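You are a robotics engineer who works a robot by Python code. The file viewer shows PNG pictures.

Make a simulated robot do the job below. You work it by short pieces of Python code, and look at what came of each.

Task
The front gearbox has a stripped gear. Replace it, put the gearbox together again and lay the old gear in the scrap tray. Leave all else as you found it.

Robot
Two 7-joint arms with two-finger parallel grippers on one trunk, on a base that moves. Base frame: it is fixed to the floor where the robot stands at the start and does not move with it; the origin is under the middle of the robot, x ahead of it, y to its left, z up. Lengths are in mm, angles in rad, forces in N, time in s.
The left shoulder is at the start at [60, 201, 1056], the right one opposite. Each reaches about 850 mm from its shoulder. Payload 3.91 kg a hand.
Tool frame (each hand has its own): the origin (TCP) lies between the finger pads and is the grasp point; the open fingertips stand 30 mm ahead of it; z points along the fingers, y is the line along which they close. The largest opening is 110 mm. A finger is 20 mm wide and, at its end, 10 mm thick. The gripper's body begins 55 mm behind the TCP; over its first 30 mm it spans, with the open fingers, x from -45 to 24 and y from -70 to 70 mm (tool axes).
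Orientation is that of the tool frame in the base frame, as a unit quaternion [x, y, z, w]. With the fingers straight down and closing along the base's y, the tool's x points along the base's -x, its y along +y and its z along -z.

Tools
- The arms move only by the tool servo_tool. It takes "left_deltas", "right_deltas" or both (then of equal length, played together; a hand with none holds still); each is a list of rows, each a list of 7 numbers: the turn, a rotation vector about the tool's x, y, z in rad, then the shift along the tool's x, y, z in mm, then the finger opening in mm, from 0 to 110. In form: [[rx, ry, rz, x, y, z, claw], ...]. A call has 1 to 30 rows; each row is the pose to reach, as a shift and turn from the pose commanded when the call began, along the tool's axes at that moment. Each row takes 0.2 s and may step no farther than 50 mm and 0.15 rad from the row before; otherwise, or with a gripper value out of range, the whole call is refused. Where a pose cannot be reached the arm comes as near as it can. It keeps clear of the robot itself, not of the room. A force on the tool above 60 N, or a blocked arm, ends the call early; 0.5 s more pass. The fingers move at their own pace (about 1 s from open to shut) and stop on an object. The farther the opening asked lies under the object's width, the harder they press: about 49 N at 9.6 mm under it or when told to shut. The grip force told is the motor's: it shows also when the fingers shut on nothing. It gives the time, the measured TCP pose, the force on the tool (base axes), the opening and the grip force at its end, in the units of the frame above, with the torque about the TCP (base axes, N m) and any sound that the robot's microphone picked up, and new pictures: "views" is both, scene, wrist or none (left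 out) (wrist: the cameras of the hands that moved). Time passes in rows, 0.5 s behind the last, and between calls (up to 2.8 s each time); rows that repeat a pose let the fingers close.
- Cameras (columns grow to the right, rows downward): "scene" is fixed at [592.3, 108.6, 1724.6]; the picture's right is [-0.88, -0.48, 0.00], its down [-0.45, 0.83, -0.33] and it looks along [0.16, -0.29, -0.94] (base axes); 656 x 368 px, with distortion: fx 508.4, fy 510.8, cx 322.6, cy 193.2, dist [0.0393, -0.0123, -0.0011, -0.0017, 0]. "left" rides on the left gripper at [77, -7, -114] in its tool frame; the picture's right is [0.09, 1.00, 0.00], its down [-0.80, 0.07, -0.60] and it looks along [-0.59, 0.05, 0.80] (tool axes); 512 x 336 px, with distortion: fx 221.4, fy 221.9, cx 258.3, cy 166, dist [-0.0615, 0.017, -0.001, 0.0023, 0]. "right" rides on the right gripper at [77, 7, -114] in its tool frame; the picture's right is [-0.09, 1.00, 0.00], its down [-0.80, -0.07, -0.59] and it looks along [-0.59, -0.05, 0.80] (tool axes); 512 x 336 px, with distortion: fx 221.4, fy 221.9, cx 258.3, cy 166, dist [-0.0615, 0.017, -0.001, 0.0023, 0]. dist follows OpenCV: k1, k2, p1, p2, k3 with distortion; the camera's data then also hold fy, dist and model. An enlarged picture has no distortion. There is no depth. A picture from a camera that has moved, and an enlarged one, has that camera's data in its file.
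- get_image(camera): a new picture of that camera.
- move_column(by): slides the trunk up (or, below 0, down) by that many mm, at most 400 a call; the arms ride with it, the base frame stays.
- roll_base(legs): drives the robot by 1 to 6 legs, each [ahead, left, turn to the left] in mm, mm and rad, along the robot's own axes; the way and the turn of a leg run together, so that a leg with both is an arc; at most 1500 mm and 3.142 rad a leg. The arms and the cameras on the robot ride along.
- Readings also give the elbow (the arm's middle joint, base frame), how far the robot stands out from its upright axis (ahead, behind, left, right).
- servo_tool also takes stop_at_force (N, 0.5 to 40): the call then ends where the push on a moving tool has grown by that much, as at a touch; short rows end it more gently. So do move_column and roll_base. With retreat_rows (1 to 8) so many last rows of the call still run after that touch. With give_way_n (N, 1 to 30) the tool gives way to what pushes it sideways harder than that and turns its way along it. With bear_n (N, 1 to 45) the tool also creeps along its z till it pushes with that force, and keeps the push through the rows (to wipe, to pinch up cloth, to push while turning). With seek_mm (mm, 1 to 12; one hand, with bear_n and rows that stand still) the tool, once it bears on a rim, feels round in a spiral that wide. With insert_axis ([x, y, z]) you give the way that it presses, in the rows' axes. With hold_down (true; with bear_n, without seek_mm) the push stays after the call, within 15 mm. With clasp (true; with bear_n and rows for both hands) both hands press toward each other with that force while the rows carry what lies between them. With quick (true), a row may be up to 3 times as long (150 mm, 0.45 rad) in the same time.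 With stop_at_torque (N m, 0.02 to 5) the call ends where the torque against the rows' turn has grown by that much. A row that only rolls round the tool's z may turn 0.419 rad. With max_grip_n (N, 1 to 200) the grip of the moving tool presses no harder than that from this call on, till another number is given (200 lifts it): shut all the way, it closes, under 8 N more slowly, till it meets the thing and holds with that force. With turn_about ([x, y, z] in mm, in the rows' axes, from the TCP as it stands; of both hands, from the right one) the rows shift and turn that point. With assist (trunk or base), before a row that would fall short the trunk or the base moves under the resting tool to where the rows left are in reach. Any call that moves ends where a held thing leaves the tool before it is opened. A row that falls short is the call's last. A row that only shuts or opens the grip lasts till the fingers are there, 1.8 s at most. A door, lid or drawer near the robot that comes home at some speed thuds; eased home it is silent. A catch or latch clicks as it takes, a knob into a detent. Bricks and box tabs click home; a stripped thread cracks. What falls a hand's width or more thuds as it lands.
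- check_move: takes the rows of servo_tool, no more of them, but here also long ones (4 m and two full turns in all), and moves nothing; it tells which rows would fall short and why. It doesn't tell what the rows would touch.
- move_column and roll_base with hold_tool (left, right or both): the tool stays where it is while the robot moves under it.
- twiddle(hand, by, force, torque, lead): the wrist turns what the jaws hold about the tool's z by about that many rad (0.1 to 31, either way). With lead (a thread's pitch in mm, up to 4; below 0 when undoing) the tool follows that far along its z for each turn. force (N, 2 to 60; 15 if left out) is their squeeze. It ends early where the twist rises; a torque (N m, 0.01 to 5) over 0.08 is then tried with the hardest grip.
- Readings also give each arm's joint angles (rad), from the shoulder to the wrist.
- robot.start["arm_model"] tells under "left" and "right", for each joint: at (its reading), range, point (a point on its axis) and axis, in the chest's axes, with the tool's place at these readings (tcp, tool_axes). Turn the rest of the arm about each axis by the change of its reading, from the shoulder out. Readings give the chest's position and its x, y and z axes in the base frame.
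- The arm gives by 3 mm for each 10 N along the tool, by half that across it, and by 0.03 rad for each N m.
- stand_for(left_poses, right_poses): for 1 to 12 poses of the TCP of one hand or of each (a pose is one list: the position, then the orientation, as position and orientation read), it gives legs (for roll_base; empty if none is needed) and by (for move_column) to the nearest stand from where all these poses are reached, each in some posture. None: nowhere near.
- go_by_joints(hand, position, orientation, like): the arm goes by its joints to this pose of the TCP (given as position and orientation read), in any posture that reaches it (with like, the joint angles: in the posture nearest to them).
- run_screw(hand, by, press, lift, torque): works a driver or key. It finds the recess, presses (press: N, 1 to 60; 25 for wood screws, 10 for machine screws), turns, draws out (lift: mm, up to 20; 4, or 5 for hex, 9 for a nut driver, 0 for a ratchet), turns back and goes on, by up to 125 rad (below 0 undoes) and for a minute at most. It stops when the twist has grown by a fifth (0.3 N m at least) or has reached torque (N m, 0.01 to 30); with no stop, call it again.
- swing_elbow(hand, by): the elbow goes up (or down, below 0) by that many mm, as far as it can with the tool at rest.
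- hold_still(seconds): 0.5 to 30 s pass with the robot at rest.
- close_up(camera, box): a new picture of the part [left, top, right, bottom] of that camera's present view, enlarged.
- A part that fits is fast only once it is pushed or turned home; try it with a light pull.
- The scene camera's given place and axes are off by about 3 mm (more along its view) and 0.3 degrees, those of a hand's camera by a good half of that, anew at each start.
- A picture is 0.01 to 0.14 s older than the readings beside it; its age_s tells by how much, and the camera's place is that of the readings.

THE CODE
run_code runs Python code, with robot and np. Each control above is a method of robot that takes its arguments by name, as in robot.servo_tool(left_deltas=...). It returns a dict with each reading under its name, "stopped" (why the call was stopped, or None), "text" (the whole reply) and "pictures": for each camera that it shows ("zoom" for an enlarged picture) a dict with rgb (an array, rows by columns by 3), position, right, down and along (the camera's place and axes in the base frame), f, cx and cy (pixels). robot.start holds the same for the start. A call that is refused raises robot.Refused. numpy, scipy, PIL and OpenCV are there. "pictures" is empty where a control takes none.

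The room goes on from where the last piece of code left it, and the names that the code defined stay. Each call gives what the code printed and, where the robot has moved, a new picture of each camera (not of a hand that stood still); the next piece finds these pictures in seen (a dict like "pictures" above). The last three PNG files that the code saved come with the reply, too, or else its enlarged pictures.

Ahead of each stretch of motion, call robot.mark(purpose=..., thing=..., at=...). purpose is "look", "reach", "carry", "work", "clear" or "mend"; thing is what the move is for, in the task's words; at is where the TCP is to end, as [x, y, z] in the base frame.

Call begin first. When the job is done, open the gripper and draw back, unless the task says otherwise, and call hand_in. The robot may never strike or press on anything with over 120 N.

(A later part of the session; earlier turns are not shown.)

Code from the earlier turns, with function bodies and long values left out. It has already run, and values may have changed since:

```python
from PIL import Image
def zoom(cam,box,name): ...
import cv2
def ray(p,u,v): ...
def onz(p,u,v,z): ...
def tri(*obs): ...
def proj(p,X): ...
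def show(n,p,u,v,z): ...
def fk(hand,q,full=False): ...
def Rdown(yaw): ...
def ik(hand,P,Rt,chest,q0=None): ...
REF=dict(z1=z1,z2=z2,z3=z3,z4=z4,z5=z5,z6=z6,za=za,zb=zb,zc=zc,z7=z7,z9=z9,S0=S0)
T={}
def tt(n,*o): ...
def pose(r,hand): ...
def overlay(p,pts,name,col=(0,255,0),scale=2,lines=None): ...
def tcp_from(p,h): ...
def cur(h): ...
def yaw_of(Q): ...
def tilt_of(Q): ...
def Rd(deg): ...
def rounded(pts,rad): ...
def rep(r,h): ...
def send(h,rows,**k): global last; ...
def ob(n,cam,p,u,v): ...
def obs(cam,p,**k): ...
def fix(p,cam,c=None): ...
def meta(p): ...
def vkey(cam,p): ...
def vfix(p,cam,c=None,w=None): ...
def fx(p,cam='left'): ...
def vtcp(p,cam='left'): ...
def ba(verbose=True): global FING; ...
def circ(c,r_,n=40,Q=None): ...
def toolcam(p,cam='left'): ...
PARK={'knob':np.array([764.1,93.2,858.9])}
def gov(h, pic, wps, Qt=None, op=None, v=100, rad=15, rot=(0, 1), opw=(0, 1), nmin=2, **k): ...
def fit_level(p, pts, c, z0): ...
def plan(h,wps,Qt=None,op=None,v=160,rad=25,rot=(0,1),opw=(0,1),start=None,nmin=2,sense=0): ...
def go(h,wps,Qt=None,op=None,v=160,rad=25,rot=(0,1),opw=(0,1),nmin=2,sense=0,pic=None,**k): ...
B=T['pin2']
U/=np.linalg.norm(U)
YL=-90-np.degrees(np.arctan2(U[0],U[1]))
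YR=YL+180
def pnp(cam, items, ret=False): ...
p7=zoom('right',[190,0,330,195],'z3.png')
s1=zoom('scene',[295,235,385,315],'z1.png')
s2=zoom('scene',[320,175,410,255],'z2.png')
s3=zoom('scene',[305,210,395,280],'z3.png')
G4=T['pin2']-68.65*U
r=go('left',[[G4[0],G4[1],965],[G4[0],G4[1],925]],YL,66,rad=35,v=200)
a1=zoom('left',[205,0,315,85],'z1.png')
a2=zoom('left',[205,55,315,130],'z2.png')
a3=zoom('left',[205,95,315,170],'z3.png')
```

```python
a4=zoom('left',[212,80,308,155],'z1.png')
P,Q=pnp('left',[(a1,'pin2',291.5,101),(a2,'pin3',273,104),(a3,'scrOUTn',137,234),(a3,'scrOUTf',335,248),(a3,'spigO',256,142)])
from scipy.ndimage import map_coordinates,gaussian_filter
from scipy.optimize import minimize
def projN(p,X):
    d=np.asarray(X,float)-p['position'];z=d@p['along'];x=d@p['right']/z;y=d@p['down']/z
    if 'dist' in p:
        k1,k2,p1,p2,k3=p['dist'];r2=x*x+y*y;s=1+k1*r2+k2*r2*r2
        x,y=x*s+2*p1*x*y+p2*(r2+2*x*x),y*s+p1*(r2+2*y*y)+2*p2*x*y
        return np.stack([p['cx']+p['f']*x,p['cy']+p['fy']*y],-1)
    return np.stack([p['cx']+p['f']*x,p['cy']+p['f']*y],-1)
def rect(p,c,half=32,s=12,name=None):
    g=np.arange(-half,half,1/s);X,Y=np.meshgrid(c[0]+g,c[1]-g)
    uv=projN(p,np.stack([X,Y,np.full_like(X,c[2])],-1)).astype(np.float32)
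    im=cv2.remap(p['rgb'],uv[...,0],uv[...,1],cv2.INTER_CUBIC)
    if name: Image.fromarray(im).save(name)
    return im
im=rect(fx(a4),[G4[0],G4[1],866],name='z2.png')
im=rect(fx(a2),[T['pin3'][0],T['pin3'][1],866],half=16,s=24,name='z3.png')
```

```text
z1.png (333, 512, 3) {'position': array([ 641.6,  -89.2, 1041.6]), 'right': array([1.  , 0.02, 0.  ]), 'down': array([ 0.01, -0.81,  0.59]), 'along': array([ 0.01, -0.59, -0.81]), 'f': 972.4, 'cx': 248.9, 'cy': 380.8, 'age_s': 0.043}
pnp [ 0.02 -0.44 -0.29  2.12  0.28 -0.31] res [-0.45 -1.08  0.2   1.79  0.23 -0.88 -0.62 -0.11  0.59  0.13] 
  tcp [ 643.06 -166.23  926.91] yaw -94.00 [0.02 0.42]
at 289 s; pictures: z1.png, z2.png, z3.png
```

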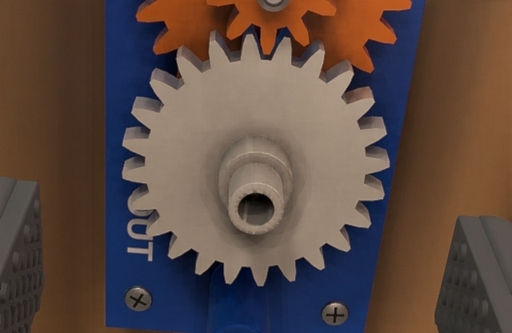

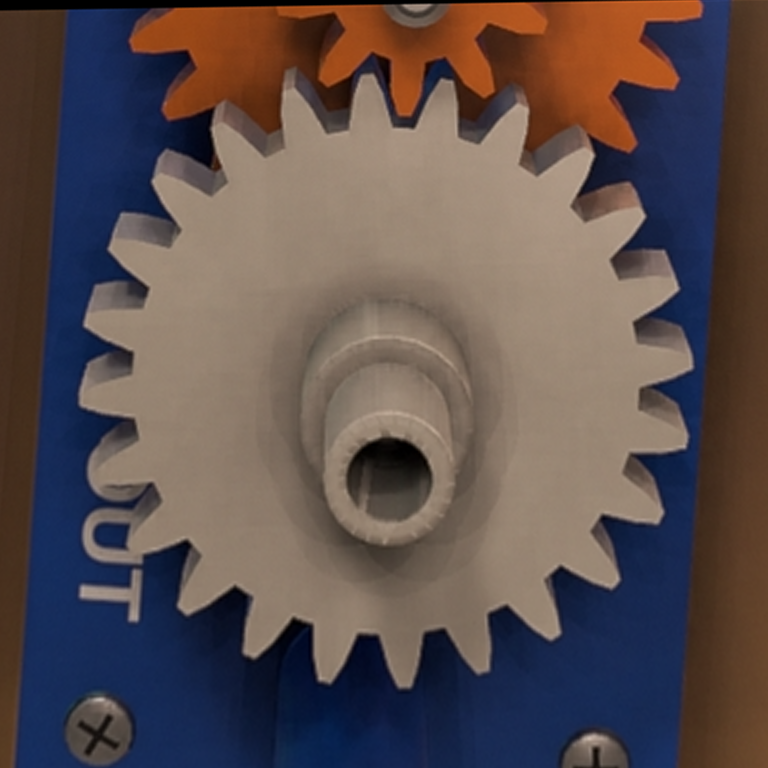

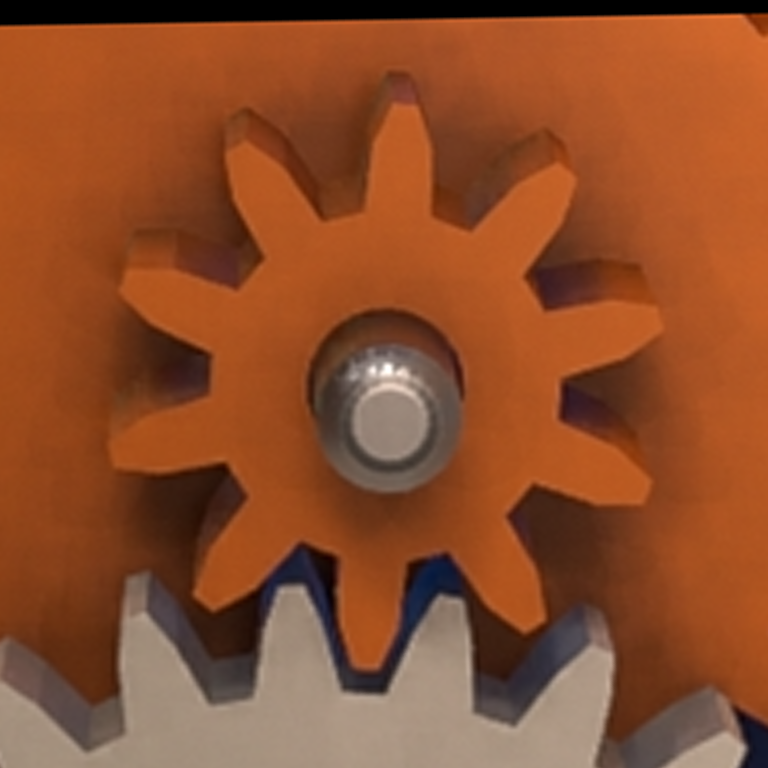

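```python
PROF={24:[(21.1,1.72),(23.6,1.33),(25.5,0.62)],10:[(7.2,1.45),(9.8,1.32),(11.8,0.52)]}
def outline(N):
    pr=PROF[N];t=[(r_,-w) for r_,w in pr]+[(r_,w) for r_,w in pr[::-1]];pts=[]
    for k in range(N):
        a=2*np.pi*k/N;c,s=np.cos(a),np.sin(a)
        pts+=[(x*c-y*s,x*s+y*c) for x,y in t]
    return np.array(pts+[pts[0]])
def samples(N):
    o=outline(N);P_=[];Nn=[]
    for a,b in zip(o[:-1],o[1:]):
        L=np.linalg.norm(b-a);n=max(1,int(round(L/0.6)));t=(b-a)/L
        for k in range(n): P_.append(a+(b-a)*(k+0.5)/n);Nn.append([t[1],-t[0]])
    return np.array(P_),np.array(Nn)
SAMP={N:samples(N) for N in PROF}
def gpts(xy,c,ph,z,sc=1.):
    a=np.radians(ph);M=np.array([[np.cos(a),-np.sin(a)],[np.sin(a),np.cos(a)]])
    return np.c_[sc*xy@M.T+c,np.full(len(xy),z)]
def fitgear(p,N,c0,z,keep=None,span=2.0,free_scale=False,name=None,quiet=False):
    img=p['rgb'].astype(float);H,W=img.shape[:2];xy,nn=SAMP[N]
    ims={s:np.stack([gaussian_filter(img[...,k],s) for k in range(3)],-1) for s in(1.5,0.7)}
    def score(x,s,d):
        sc=x[3] if len(x)>3 else 1.
        X=gpts(xy,x[:2],x[2],z,sc);a=projN(p,gpts(xy+d*nn,x[:2],x[2],z,sc));b=projN(p,gpts(xy-d*nn,x[:2],x[2],z,sc))
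        ok=(a[:,0]>1)&(a[:,0]<W-2)&(a[:,1]>1)&(a[:,1]<H-2)
        if keep is not None: ok&=keep(X[:,:2]-x[:2])
        df=np.stack([map_coordinates(ims[s][...,k],a.T[::-1],order=1)-map_coordinates(ims[s][...,k],b.T[::-1],order=1) for k in range(3)],-1)
        return np.sum(np.sqrt(np.linalg.norm(df,axis=1)+2)[ok])/max(1,ok.sum())
    c0=np.array(c0[:2],float);cand=[]
    g=np.arange(-span,span+.01,0.67)
    for dx in g:
        for dy in g:
            for ph in np.arange(0,360/N,360/N/12): cand.append((score([c0[0]+dx,c0[1]+dy,ph],1.5,0.45),c0[0]+dx,c0[1]+dy,ph))
    cand.sort(reverse=True);best=None
    for cd in cand[:4]:
        x=np.array(cd[1:]);step=np.array([.3,.3,12/N*1.2])
        if free_scale: x=np.r_[x,1.];step=np.r_[step,.01]
        s=minimize(lambda x:-score(x,0.7,0.25),x,method='Nelder-Mead',options=dict(initial_simplex=np.vstack([x,x+np.diag(step)]),xatol=.01,fatol=1e-4))
        if best is None or s.fun<best.fun: best=s
    x=best.x.copy();x[2]%=360/N
    if not quiet: print('gear',N,'centre',x[:2],'phase %.2f'%x[2],'scale',x[3:] ,'score %.2f'%-best.fun)
    if name: overlay(p,[np.r_[x[:2],z]],name,lines=[gpts(outline(N),x[:2],x[2],z,x[3] if len(x)>3 else 1.)],scale=2)
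    return x
x4=fitgear(fx(a4),24,G4,866,free_scale=True,name='z1.png')
x3p=fitgear(fx(a2),10,T['pin3'],866,free_scale=True,name='z2.png')
x3=fitgear(fx(a2),24,T['pin3'],859,free_scale=True,keep=lambda d:d[:,1]>-16)
x3b=fitgear(fx(a1),24,T['pin3'],859,free_scale=True,name='z3.png')
x2=fitgear(fx(a1),24,T['pin2'],852,free_scale=True,keep=lambda d:d[:,1]>-16)
x2p=fitgear(fx(a1),10,T['pin2'],859,free_scale=True,keep=lambda d:np.linalg.norm(d,axis=1)>8.5)
print(G4,T['pin3'],T['pin2'])
```

```text
gear 24 centre [ 644.88 -165.45] phase 3.50 scale [1.] score 10.77
gear 10 centre [ 647.22 -131.61] phase 14.01 scale [1.] score 9.14
gear 24 centre [ 647.19 -131.35] phase 3.52 scale [1.01] score 9.87
gear 24 centre [ 647.16 -131.4 ] phase 3.47 scale [1.01] score 9.21
gear 24 centre [649.55 -97.33] phase 3.48 scale [1.] score 10.62
gear 10 centre [649.57 -97.38] phase 13.93 scale [1.] score 7.88
[ 644.74 -165.74  871.77] [ 647.18 -131.51  871.79] [649.53 -97.26 871.77]
at 289 s; pictures: z1.png, z2.png, z3.png
```

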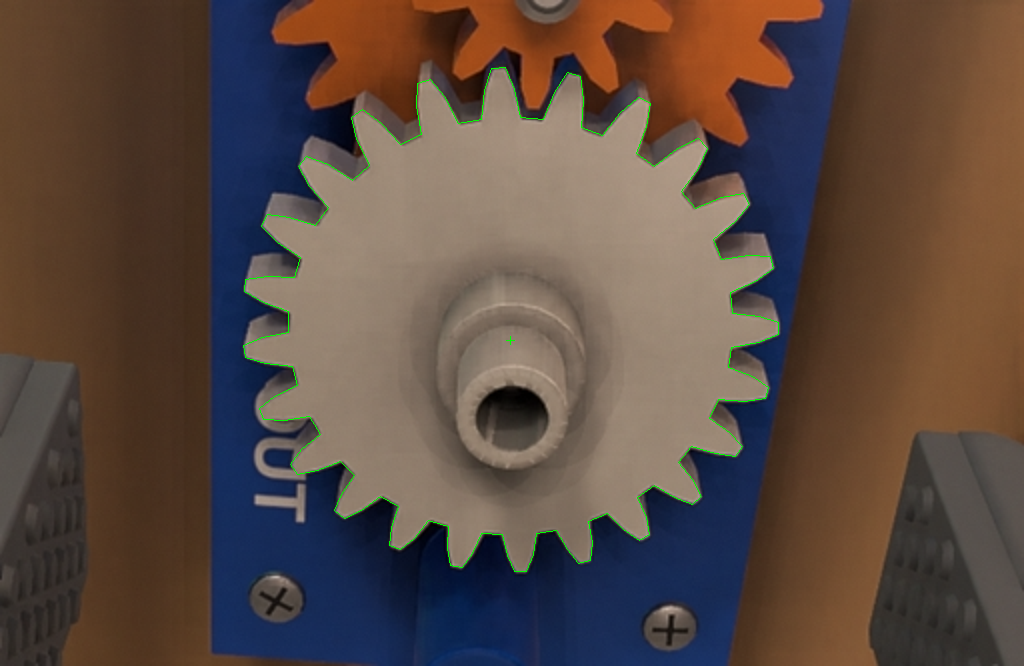

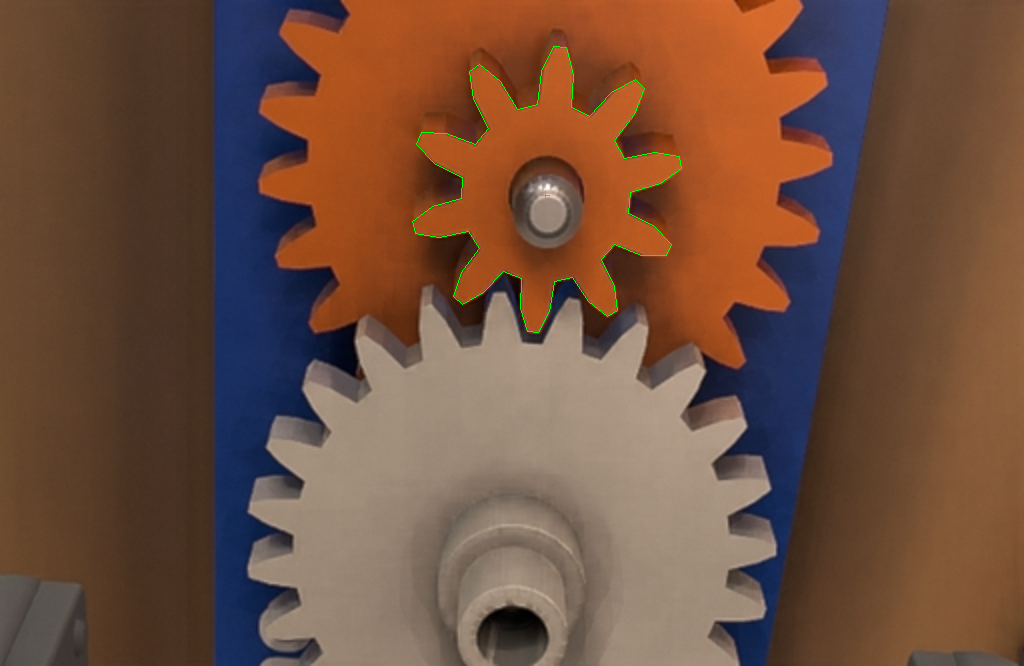

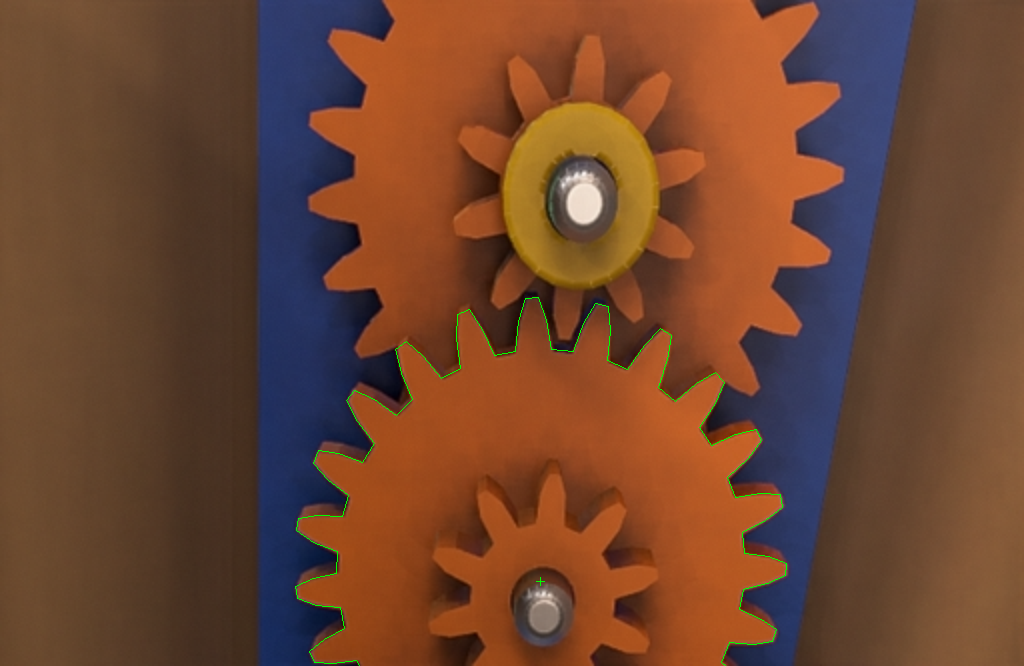

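```python
G4=np.r_[x4[:2],871.8];T['pin4']=np.array([644.82,-165.6,871.8])
robot.mark(purpose='reach',thing='output gear',at=[G4[0],G4[1],887])
r=go('left',[[G4[0],G4[1],887]],YL,62,v=80,pic=a4)
a5=zoom('left',[195,80,325,195],'z1.png')
tq=toolcam(a5)
def fit_tool(p,N=24,z0=21,keep=None,name=None,c0=(0,0),cam='left'):
    # gear in the tool frame; z from the scale of the outline
    tq=toolcam(p,cam);x=fitgear(tq,N,c0,z0,keep=keep,free_scale=True,name=name,quiet=True,span=2.7)
    o=tq['position'];c=o+(np.r_[x[:2],z0]-o)/x[3]
    print('in tool: centre',x[:2],'at z',z0,'phase %.2f'%x[2],'scale %.3f'%x[3],'-> free',c);return x,c
x,c=fit_tool(a5,24,21,name='z2.png')
```

```text
left t 289.6 stop None F [-0.7, 0.4, -0.6] T [-0.02, -0.01, -0.01] open 61.8 grip 0.0
   > left joints allow a turn about the tool's z of: [2.793, -4.712]
   tcp [ 645.95 -165.83  885.34] yaw -93.82 tilt [ 0.13 -0.02] read [644.0, -164.8, 885.9]
z1.png (333, 512, 3) {'position': array([644.1, -88.6, 999.3]), 'right': array([1.  , 0.02, 0.  ]), 'down': array([ 0.02, -0.8 ,  0.6 ]), 'along': array([ 0.01, -0.59, -0.8 ]), 'f': 634.3, 'cx': 251.5, 'cy': 249.1, 'age_s': 0.045}
in tool: centre [-0.91 -0.74] at z 21 phase 7.50 scale 1.015 -> free [ 0.27 -0.82 18.99]
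at 290 s; pictures: scene, left, z1.png, z2.png
```

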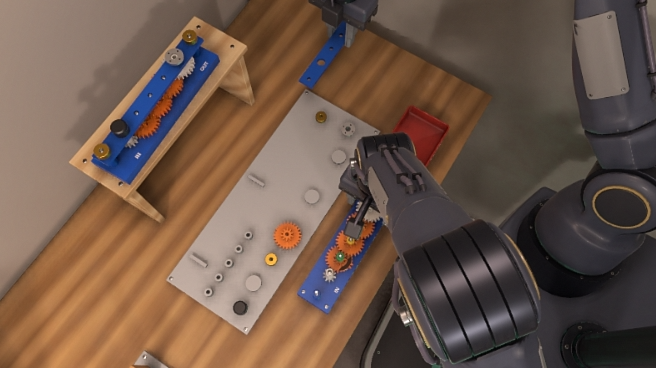

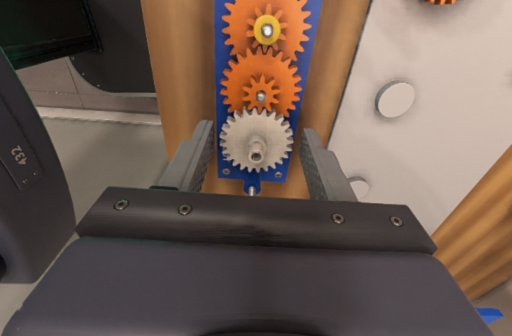

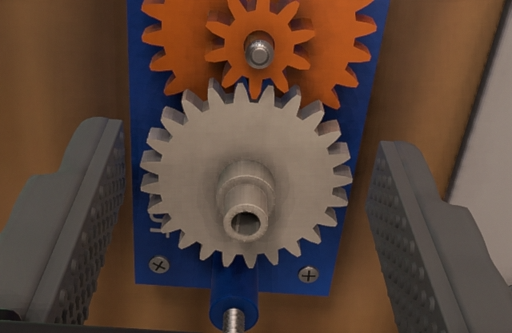

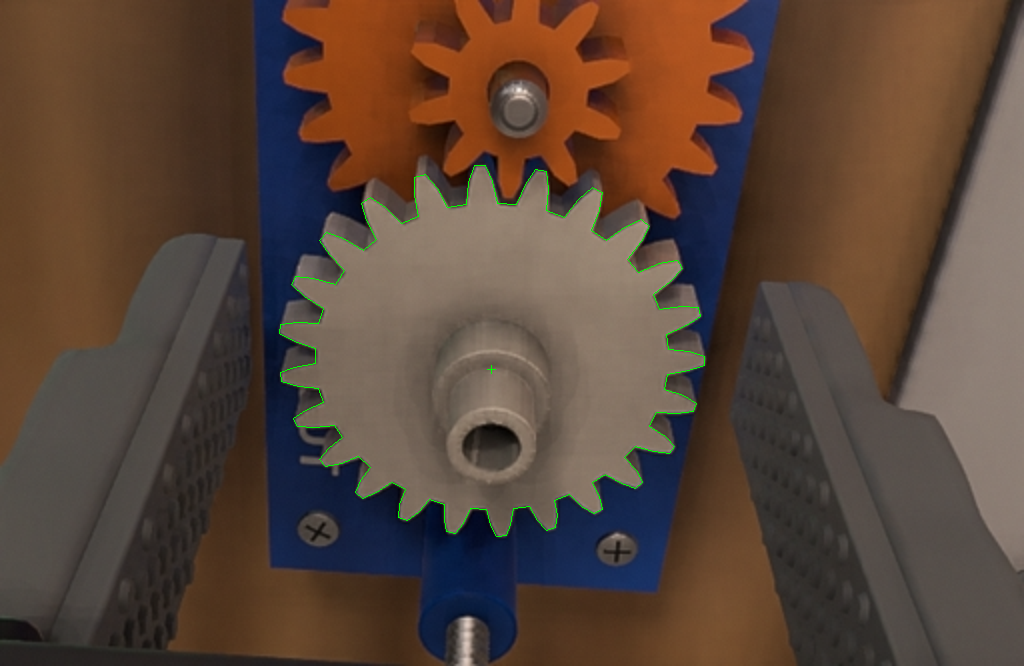

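```python
r=send('left',[[0,0,0,0.3,-0.8,-1.7,57],[0,0,0,0.3,-0.8,-1.7,0]],max_grip_n=20)
a6=zoom('left',[195,80,325,195],'z1.png');x,c=fit_tool(a6,24,21)
robot.mark(purpose='work',thing='output gear',at=[G4[0],G4[1],907])
r=send('left',[[0,0,0,0,0,-z,0] for z in (2,4,7,10,14,18,22)],stop_at_force=6)
a7=zoom('left',[195,60,325,195],'z2.png');x,c=fit_tool(a7,24,21)
```

```text
left t 291.0 stop None F [-0.5, -1.0, 2.0] T [-0.02, 0.07, 0.0] open 50.3 grip 16.7
   > left joints allow a turn about the tool's z of: [2.793, -4.712]
   tcp [ 644.83 -164.66  887.96] yaw -93.94 tilt [-0.1  -0.34] read [645.0, -164.5, 887.6]
z1.png (333, 512, 3) {'position': array([ 643.6,  -86.8, 1001.5]), 'right': array([ 1.  ,  0.02, -0.  ]), 'down': array([ 0.02, -0.8 ,  0.6 ]), 'along': array([ 0.01, -0.6 , -0.8 ]), 'f': 634.3, 'cx': 251.5, 'cy': 249.1, 'age_s': 0.031}
in tool: centre [ 0.1  -0.15] at z 21 phase 7.81 scale 0.996 -> free [-0.22 -0.12 21.54]
left t 293.5 stop None F [0.3, 0.9, 0.5] T [-0.05, 0.01, 0.05] open 50.3 grip 17.3
   > left joints allow a turn about the tool's z of: [2.793, -4.712]
   tcp [ 643.94 -163.57  908.2 ] yaw -93.81 tilt [-0.14 -0.3 ] read [642.5, -163.7, 907.5]
z2.png (333, 512, 3) {'position': array([ 642.6,  -85.8, 1021.8]), 'right': array([ 1.  ,  0.02, -0.  ]), 'down': array([ 0.02, -0.8 ,  0.6 ]), 'along': array([ 0.01, -0.6 , -0.8 ]), 'f': 538.5, 'cx': 252.3, 'cy': 261.7, 'age_s': 0.019}
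in tool: centre [ 0.11 -0.17] at z 21 phase 7.81 scale 0.997 -> free [-0.15 -0.15 21.45]
at 294 s; pictures: scene, left, z1.png, z2.png
```

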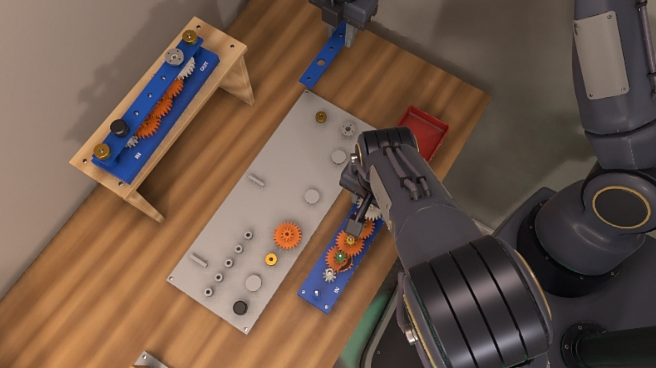

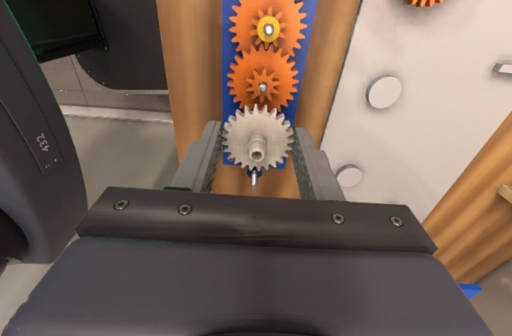

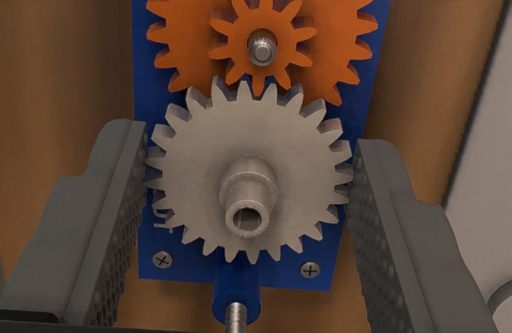

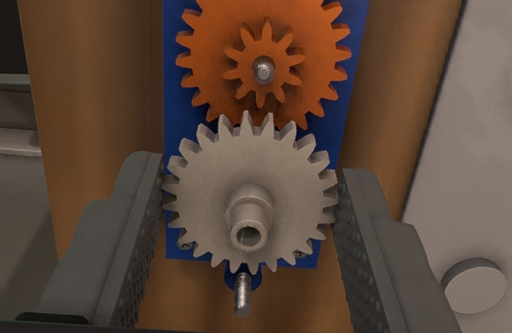

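```python
s4=zoom('scene',[345,180,410,240],'z1.png')
```

```text
z1.png (373, 656, 3) {'position': array([ 592.3,  108.6, 1724.6]), 'right': array([-0.88, -0.48,  0.  ]), 'down': array([-0.45,  0.83, -0.33]), 'along': array([ 0.16, -0.29, -0.94]), 'f': 3175.3, 'cx': -14.8, 'cy': 81.7, 'age_s': 0.035}
at 294 s; pictures: z1.png
```

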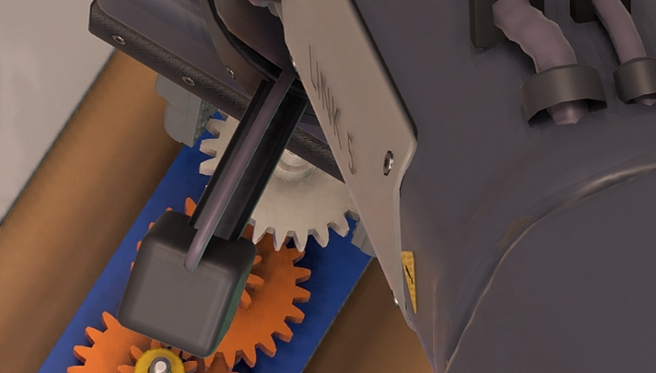

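```python
D3=T['disc3'];print(D3)
robot.mark(purpose='carry',thing='output gear',at=[D3[0],D3[1],860])
P,Q=cur('left')
r=go('left',[[P[0],P[1],945],[D3[0],D3[1],925],[D3[0],D3[1],868]],YL,rad=22)
r=send('left',[[0,0,0,0,0,z,0] for z in (3,6,8,10,12,14)],stop_at_force=3)
h1=zoom('left',[190,70,330,200],'z1.png');x,c=fit_tool(h1,24,21.5)
s4=zoom('scene',[320,175,410,255],'z2.png')
```

```text
[ 747.11 -239.48  832.38]
left t 295.8 stop None F [0.3, 0.5, 0.7] T [0.0, 0.0, 0.01] open 50.3 grip 17.5
   > left joints allow a turn about the tool's z of: [2.443, -4.538]
   tcp [ 748.09 -239.02  868.76] yaw -94.13 tilt [0.01 0.03] read [747.6, -238.6, 867.7]
left t 297.2 stop stopped in row 4 (left hand): the force on the tool changed by as much as was asked; the commanded pose now lies on the row's line, as far along as the tool got F [0.9, -0.4, 0.2] T [-0.01, 0.03, 0.02] open 50.3 grip 16.6
   > left joints allow a turn about the tool's z of: [2.443, -4.538]
   > stopped in row 4 (left hand): the force on the tool changed by as much as was asked; the commanded pose now lies on the row's line, as far along as the tool got
   tcp [ 747.41 -240.37  862.46] yaw -94.25 tilt [-0.1  -0.04] read [746.4, -240.8, 861.6]
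z1.png (333, 512, 3) {'position': array([ 746.6, -163.1,  976.4]), 'right': array([ 1.  ,  0.01, -0.  ]), 'down': array([ 0.01, -0.8 ,  0.6 ]), 'along': array([ 0.01, -0.6 , -0.8 ]), 'f': 559.6, 'cx': 252.1, 'cy': 246.1, 'age_s': 0.043}
in tool: centre [-0.15 -0.12] at z 21.5 phase 7.81 scale 0.998 -> free [-0.29 -0.11 21.73]
z2.png (373, 656, 3) {'position': array([ 592.3,  108.6, 1724.6]), 'right': array([-0.88, -0.48,  0.  ]), 'down': array([-0.45,  0.83, -0.33]), 'along': array([ 0.16, -0.29, -0.94]), 'f': 2383.9, 'cx': 129.2, 'cy': 84.7, 'age_s': 0.025}
at 297 s; pictures: scene, left, z1.png, z2.png
```

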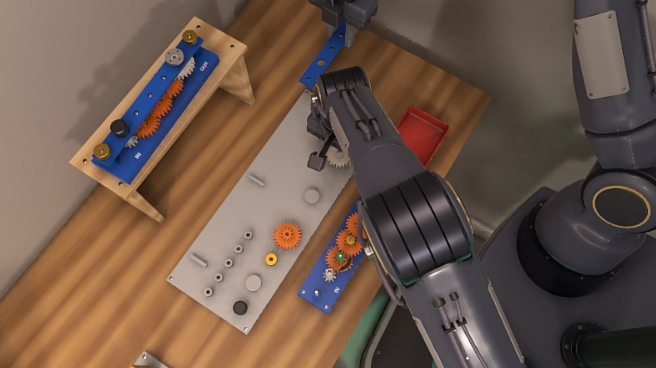

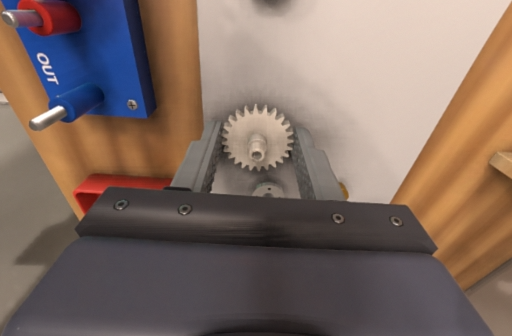

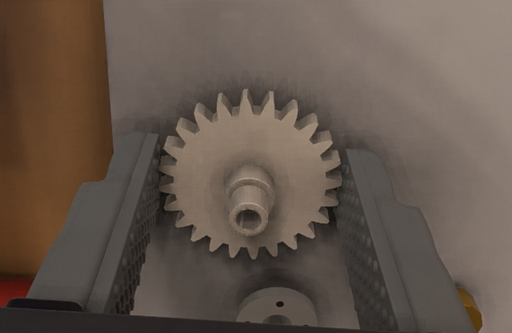

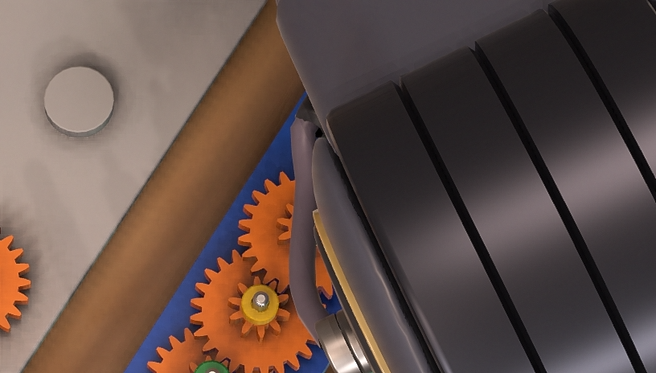

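```python
PARK['out']=np.array([747.4,-240.2,861.8])
robot.mark(purpose='clear',thing='output gear',at=[747.4,-240.2,900])
r=send('left',[[0,0,0,0,0,0,62]])
G=T['pin3']
robot.mark(purpose='reach',thing='third gear',at=[G[0],G[1],881])
P,Q=cur('left')
r=go('left',[[P[0],P[1],935],[G[0],G[1],935],[G[0],G[1],881.5]],YL,62,rad=25)
a5=zoom('left',[195,80,325,195],'z1.png');x,c=fit_tool(a5,24,21,name='z2.png')
a51=zoom('left',[195,0,335,115],'z3.png')
```

```text
left t 298.0 stop None F [-1.5, 0.3, 0.4] T [-0.02, -0.01, -0.03] open 62.2 grip 0.0
   > left joints allow a turn about the tool's z of: [2.443, -4.538]
   tcp [ 746.91 -239.96  862.78] yaw -94.26 tilt [-0.15  0.01] read [745.9, -240.4, 861.8]
left t 300.7 stop None F [0.1, -0.3, -1.2] T [0.02, 0.0, 0.02] open 62.2 grip 0.0
   > left joints allow a turn about the tool's z of: [2.793, -4.887]
   tcp [ 646.92 -132.92  881.12] yaw -94.06 tilt [-0.22  0.13] read [645.4, -133.4, 880.9]
z1.png (333, 512, 3) {'position': array([646.1, -56. , 995.3]), 'right': array([ 1.  ,  0.02, -0.  ]), 'down': array([ 0.02, -0.81,  0.59]), 'along': array([ 0.01, -0.59, -0.81]), 'f': 634.3, 'cx': 251.5, 'cy': 249.1, 'age_s': 0.05}
in tool: centre [2.18 0.13] at z 21 phase 7.40 scale 1.002 -> free [ 2.3   0.12 20.79]
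z3.png (333, 512, 3) {'position': array([646.1, -56. , 995.3]), 'right': array([ 1.  ,  0.02, -0.  ]), 'down': array([ 0.02, -0.81,  0.59]), 'along': array([ 0.01, -0.59, -0.81]), 'f': 612.6, 'cx': 238.0, 'cy': 473.7, 'age_s': 0.05}
at 301 s; pictures: scene, left, z1.png, z2.png, z3.png
```

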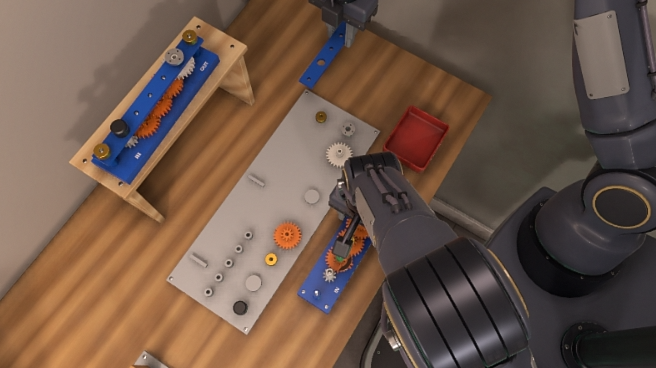

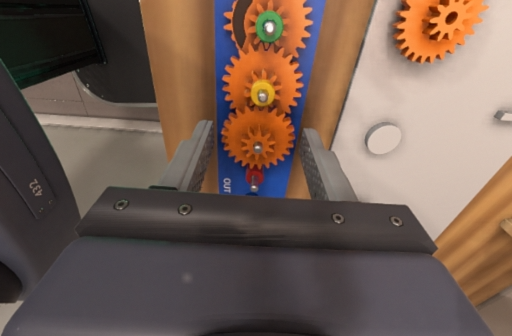

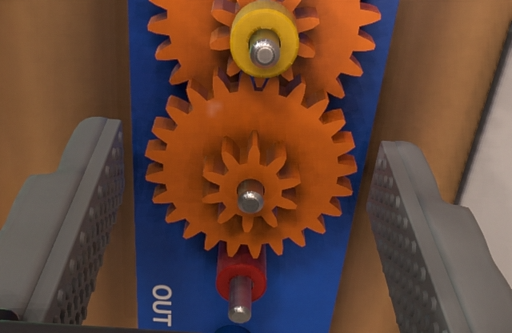

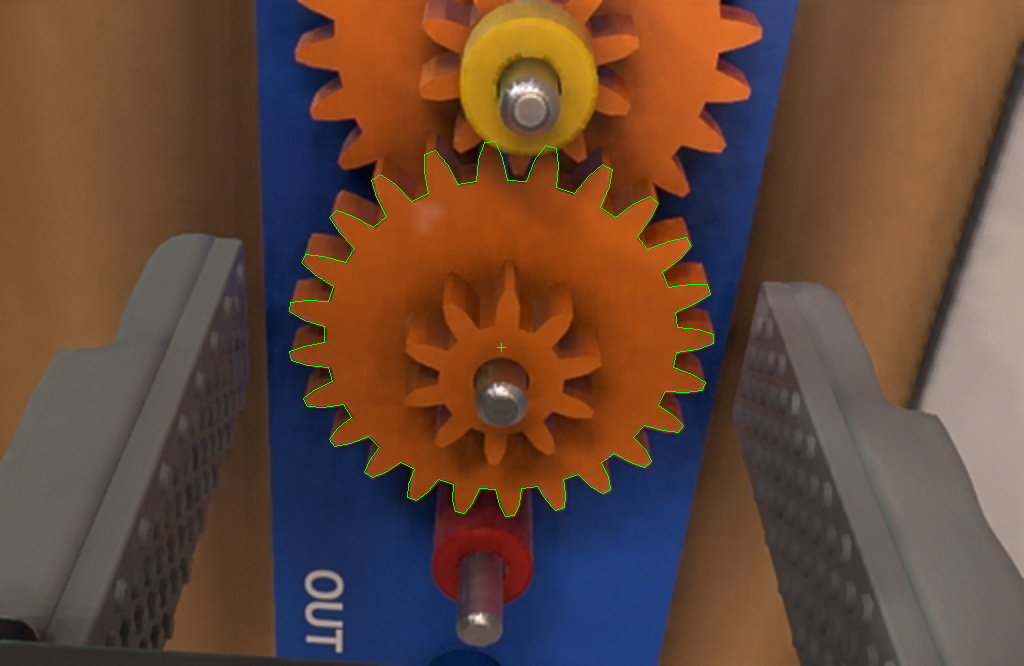

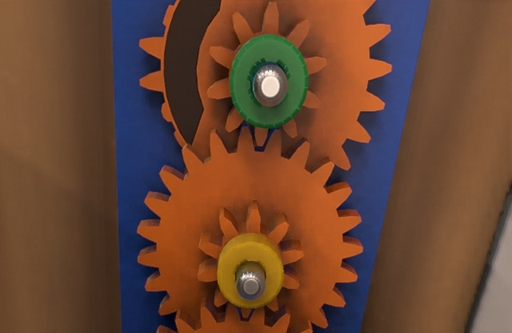

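```python
obs('left',a51,pin1=(270,86),pin2=(250,286));obs('left',a5,pin4=(239,314),pin3=(250,201))
r=send('left',[[0,0,0,2.3,0.1,-0.5,57],[0,0,0,2.3,0.1,-0.5,0]],max_grip_n=20)
robot.mark(purpose='work',thing='third gear',at=[G[0],G[1],906])
r=send('left',[[0,0,0,0,0,-z,0] for z in (2,4,7,11,15,20,25)],stop_at_force=6)
a7=zoom('left',[195,60,325,195],'z1.png');x,c=fit_tool(a7,24,21.5)
```

```text
left t 301.8 stop None F [-1.7, -0.4, 1.3] T [-0.04, 0.04, -0.02] open 50.3 grip 17.2
   > left joints allow a turn about the tool's z of: [2.793, -4.887]
   tcp [ 646.96 -130.47  882.84] yaw -94.13 tilt [ 0.39 -0.09] read [646.5, -130.2, 881.5]
left t 303.7 stop None F [0.4, -0.5, 0.6] T [0.0, -0.01, 0.03] open 50.5 grip 16.5
   > left joints allow a turn about the tool's z of: [2.793, -4.887]
   tcp [ 648.06 -129.35  905.39] yaw -94.19 tilt [0.33 0.02] read [646.7, -129.1, 907.2]
z1.png (333, 512, 3) {'position': array([ 646.3,  -52.2, 1019.4]), 'right': array([1.  , 0.01, 0.01]), 'down': array([ 0.01, -0.8 ,  0.59]), 'along': array([ 0.01, -0.59, -0.8 ]), 'f': 538.5, 'cx': 252.3, 'cy': 261.7, 'age_s': 0.039}
in tool: centre [ 0.29 -0.13] at z 21.5 phase 7.39 scale 0.997 -> free [ 0.03 -0.11 21.94]
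at 304 s; pictures: scene, left, z1.png
```

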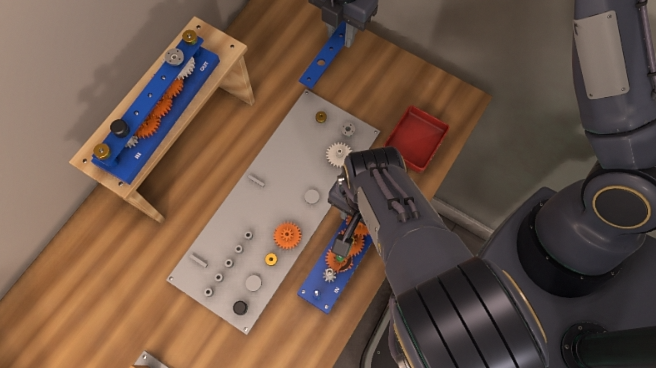

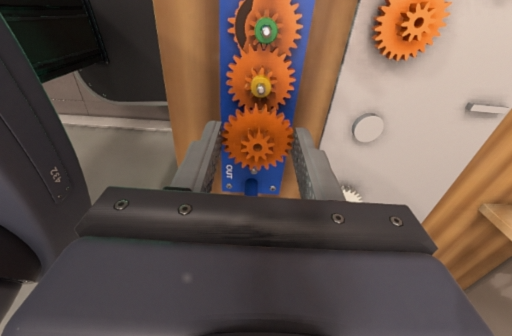

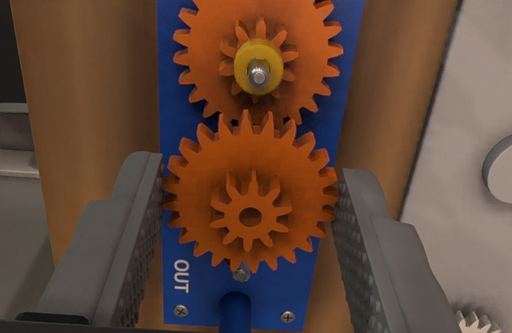

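```python
D2=T['disc2'];print(D2)
robot.mark(purpose='carry',thing='third gear',at=[D2[0],D2[1],861])
P,Q=cur('left')
r=go('left',[[P[0],P[1],918],[D2[0],D2[1],912],[D2[0],D2[1],868]],YL,rad=22)
r=send('left',[[0,0,0,0,0,z,0] for z in (3,6,8,10,12,14)],stop_at_force=3)
h1=zoom('left',[190,70,330,200],'z1.png');x,c=fit_tool(h1,24,21.5)
assert r['stopped']
PARK['g3']=cur('left')[0]
robot.mark(purpose='clear',thing='third gear',at=[D2[0],D2[1],900])
r=send('left',[[0,0,0,0,0,0,62]])
G=T['pin2']
robot.mark(purpose='reach',thing='second gear',at=[G[0],G[1],874])
P,Q=cur('left')
r=go('left',[[P[0],P[1],928],[G[0],G[1],928],[G[0],G[1],874.5]],YL,62,rad=22)
a5=zoom('left',[195,80,325,195],'z2.png');x,c=fit_tool(a5,24,21,name='z2.png')
a52=zoom('left',[195,0,335,115],'z3.png')
```

```text
[ 753.73 -144.86  832.35]
left t 305.7 stop None F [-0.1, -1.0, 0.1] T [-0.04, -0.03, -0.02] open 50.5 grip 16.3
   > left joints allow a turn about the tool's z of: [2.443, -4.712]
   tcp [ 754.41 -146.26  870.  ] yaw -93.61 tilt [0.27 0.  ] read [752.2, -145.4, 869.0]
left t 306.9 stop stopped in row 4 (left hand): the force on the tool changed by as much as was asked; the commanded pose now lies on the row's line, as far along as the tool got F [0.4, 0.2, -0.2] T [0.01, -0.01, 0.01] open 50.5 grip 16.7
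   > left joints allow a turn about the tool's z of: [2.443, -4.712]
   > stopped in row 4 (left hand): the force on the tool changed by as much as was asked; the commanded pose now lies on the row's line, as far along as the tool got
   tcp [ 755.26 -144.41  863.35] yaw -93.75 tilt [-0.37 -0.12] read [753.1, -144.1, 863.0]
z1.png (333, 512, 3) {'position': array([754.3, -67. , 977.2]), 'right': array([ 1.  ,  0.02, -0.01]), 'down': array([ 0.02, -0.8 ,  0.6 ]), 'along': array([ 0.01, -0.6 , -0.8 ]), 'f': 559.6, 'cx': 252.1, 'cy': 246.1, 'age_s': 0.018}
in tool: centre [ 0.29 -0.11] at z 21.5 phase 7.37 scale 0.995 -> free [-0.13 -0.08 22.23]
left t 307.8 stop None F [-0.3, 0.7, 0.0] T [0.0, -0.02, 0.0] open 62.4 grip 0.1
   > left joints allow a turn about the tool's z of: [2.443, -4.712]
   tcp [ 753.53 -143.65  863.91] yaw -93.67 tilt [-0.39 -0.09] read [752.6, -144.6, 863.3]
left t 309.9 stop None F [-0.1, -0.5, 0.4] T [-0.02, 0.02, -0.01] open 62.4 grip 0.1
   > left joints allow a turn about the tool's z of: [2.793, -5.061]
   tcp [649.73 -98.7  873.12] yaw -94.18 tilt [0.32 0.14] read [648.0, -99.2, 873.3]
z2.png (333, 512, 3) {'position': array([648. , -21.8, 987.3]), 'right': array([1.  , 0.01, 0.01]), 'down': array([ 0.01, -0.81,  0.59]), 'along': array([ 0.01, -0.59, -0.81]), 'f': 634.3, 'cx': 251.5, 'cy': 249.1, 'age_s': 0.017}
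in tool: centre [2.75 0.42] at z 21 phase 7.27 scale 1.000 -> free [ 2.72  0.42 21.06]
z3.png (333, 512, 3) {'position': array([648. , -21.8, 987.3]), 'right': array([1.  , 0.01, 0.01]), 'down': array([ 0.01, -0.81,  0.59]), 'along': array([ 0.01, -0.59, -0.81]), 'f': 612.6, 'cx': 238.0, 'cy': 473.7, 'age_s': 0.017}
at 310 s; pictures: scene, left, z1.png, z2.png, z3.png
```

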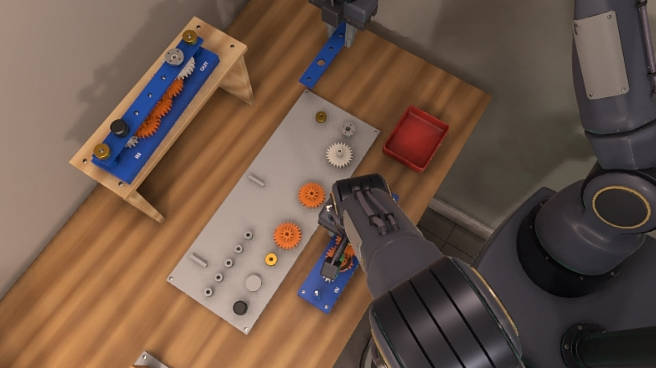

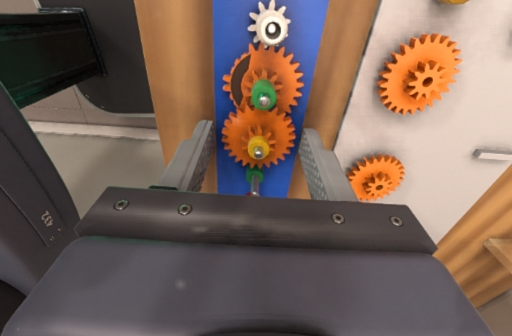

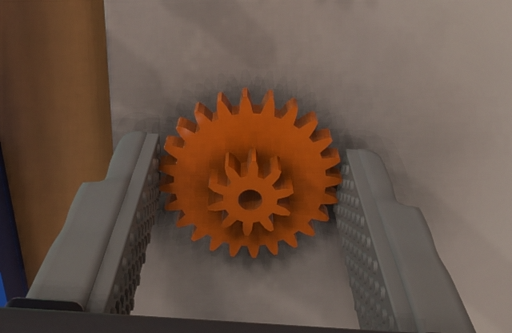

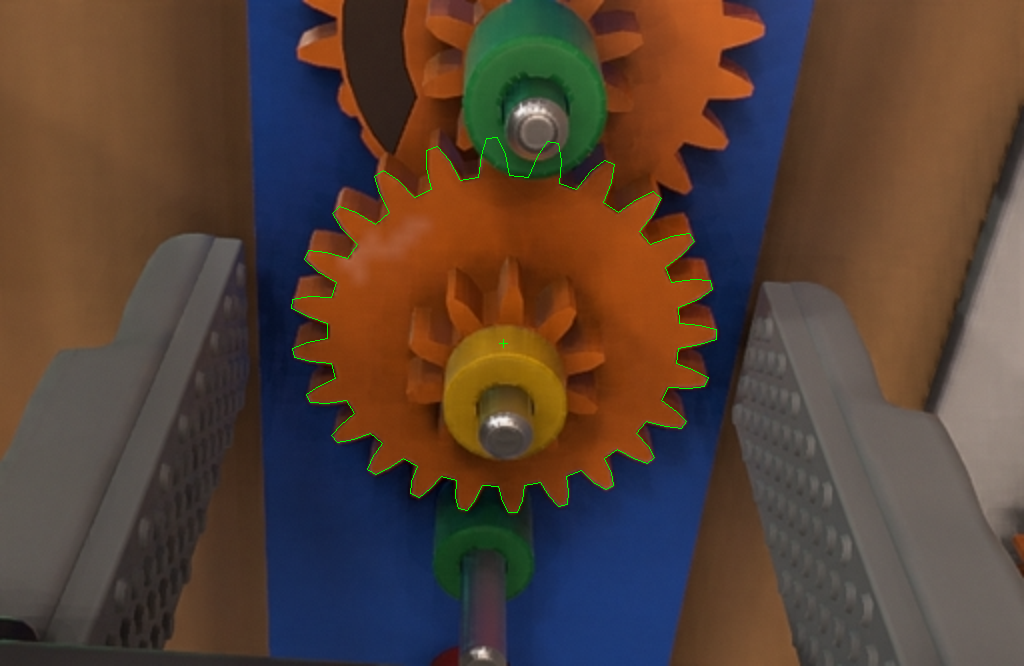

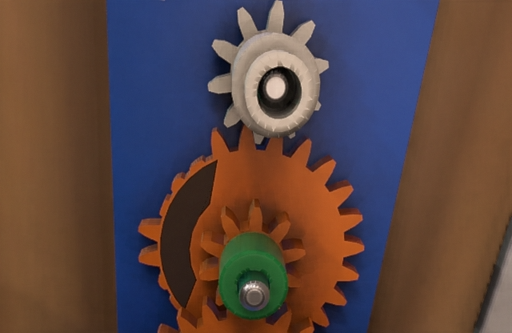

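```python
obs('left',a52,pin1=(253,297),pin0=(275,86),spig=(279,93));obs('left',a5,pin2=(253,219))
r=send('left',[[0,0,0,2.6,0.4,-0.3,57],[0,0,0,2.6,0.4,-0.3,0]],max_grip_n=20)
robot.mark(purpose='work',thing='second gear',at=[G[0],G[1],906])
r=send('left',[[0,0,0,0,0,-z,0] for z in (2,4,7,11,15,20,25,30,33)],stop_at_force=6)
a7=zoom('left',[195,60,325,195],'z1.png');x,c=fit_tool(a7,24,21.5)
a8=zoom('left',[228,115,288,175],'z2.png')
```

```text
left t 311.2 stop None F [0.3, 0.0, 0.4] T [0.01, -0.03, 0.0] open 50.2 grip 17.2
   > left joints allow a turn about the tool's z of: [2.793, -5.061]
   tcp [649.79 -95.64 873.87] yaw -94.11 tilt [0.09 0.17] read [648.5, -97.3, 874.5]
left t 313.4 stop None F [0.3, -0.1, 0.1] T [0.02, 0.0, 0.02] open 50.2 grip 16.4
   > left joints allow a turn about the tool's z of: [2.793, -5.061]
   tcp [649.12 -95.38 906.07] yaw -94.06 tilt [0.18 0.25] read [649.5, -95.2, 905.6]
z1.png (333, 512, 3) {'position': array([ 647.5,  -18.7, 1020.4]), 'right': array([1.  , 0.02, 0.  ]), 'down': array([ 0.01, -0.81,  0.59]), 'along': array([ 0.01, -0.59, -0.81]), 'f': 538.5, 'cx': 252.3, 'cy': 261.7, 'age_s': 0.024}
in tool: centre [-0.47 -0.12] at z 21.5 phase 7.46 scale 1.004 -> free [-0.18 -0.14 21.  ]
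z2.png (333, 512, 3) {'position': array([ 647.5,  -18.7, 1020.4]), 'right': array([1.  , 0.02, 0.  ]), 'down': array([ 0.01, -0.81,  0.59]), 'along': array([ 0.01, -0.59, -0.81]), 'f': 1226.1, 'cx': 257.8, 'cy': 282.7, 'age_s': 0.024}
at 313 s; pictures: scene, left, z1.png, z2.png
```

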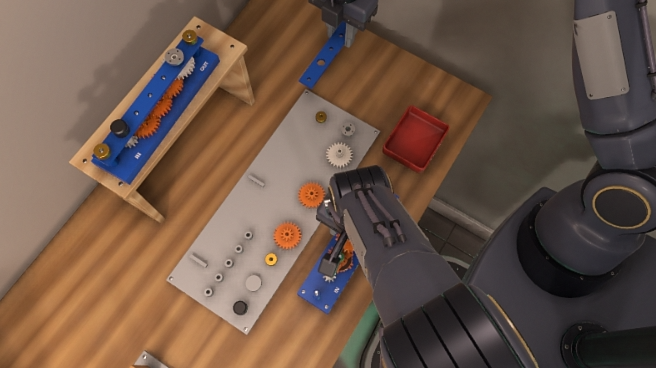

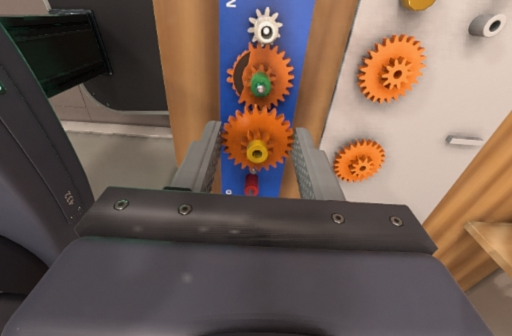

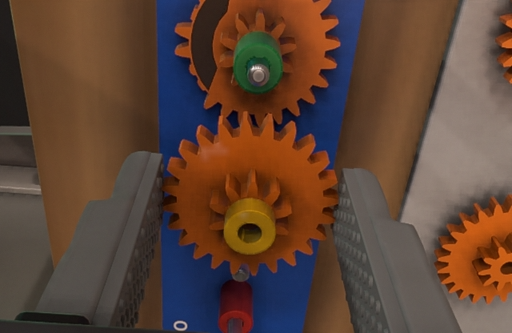

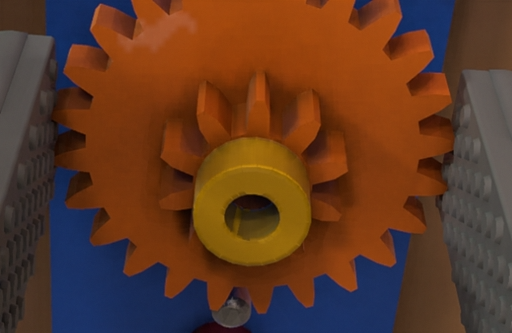

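```python
G2REF=(a7,a8)
D0=T['disc0'];print(D0)
robot.mark(purpose='carry',thing='second gear',at=[D0[0],D0[1],861])
P,Q=cur('left')
r=go('left',[[P[0],P[1],928],[D0[0],D0[1],915],[D0[0],D0[1],868]],YL,rad=20,v=120)
r=send('left',[[0,0,0,0,0,z,0] for z in (3,6,8,10,12,14)],stop_at_force=2.5)
h1=zoom('left',[190,70,330,200],'z1.png');x,c=fit_tool(h1,24,21.2)
a8=zoom('left',[228,115,288,175],'z2.png')
s4=zoom('scene',[295,205,395,300],'z3.png')
```

```text
[766.6   45.08 832.64]
left t 316.6 stop None F [-0.2, -0.2, -0.2] T [0.01, -0.02, 0.03] open 50.2 grip 17.1
   > left joints allow a turn about the tool's z of: [2.094, -5.236]
   tcp [766.91  46.99 868.26] yaw -94.11 tilt [ 0.26 -0.26] read [765.2, 45.8, 867.9]
left t 317.9 stop stopped in row 4 (left hand): the force on the tool changed by as much as was asked; the commanded pose now lies on the row's line, as far along as the tool got F [0.1, 0.2, 0.7] T [0.0, -0.01, 0.02] open 50.2 grip 16.8
   > left joints allow a turn about the tool's z of: [2.094, -5.236]
   > stopped in row 4 (left hand): the force on the tool changed by as much as was asked; the commanded pose now lies on the row's line, as far along as the tool got
   tcp [767.75  45.85 861.29] yaw -94.16 tilt [ 0.26 -0.28] read [766.9, 45.8, 861.8]
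z1.png (333, 512, 3) {'position': array([766.1, 123.6, 974.9]), 'right': array([1.  , 0.01, 0.  ]), 'down': array([ 0.01, -0.8 ,  0.6 ]), 'along': array([ 0.01, -0.6 , -0.8 ]), 'f': 559.6, 'cx': 252.1, 'cy': 246.1, 'age_s': 0.029}
in tool: centre [-0.29 -0.1 ] at z 21.2 phase 7.47 scale 0.998 -> free [-0.43 -0.09 21.45]
z2.png (333, 512, 3) {'position': array([766.1, 123.6, 974.9]), 'right': array([1.  , 0.01, 0.  ]), 'down': array([ 0.01, -0.8 ,  0.6 ]), 'along': array([ 0.01, -0.6 , -0.8 ]), 'f': 1226.1, 'cx': 257.8, 'cy': 282.7, 'age_s': 0.029}
z3.png (373, 656, 3) {'position': array([ 592.3,  108.6, 1724.6]), 'right': array([-0.88, -0.48,  0.  ]), 'down': array([-0.45,  0.83, -0.33]), 'along': array([ 0.16, -0.29, -0.94]), 'f': 2009.0, 'cx': 239.4, 'cy': -46.6, 'age_s': 0.045}
at 318 s; pictures: scene, left, z1.png, z2.png, z3.png
```

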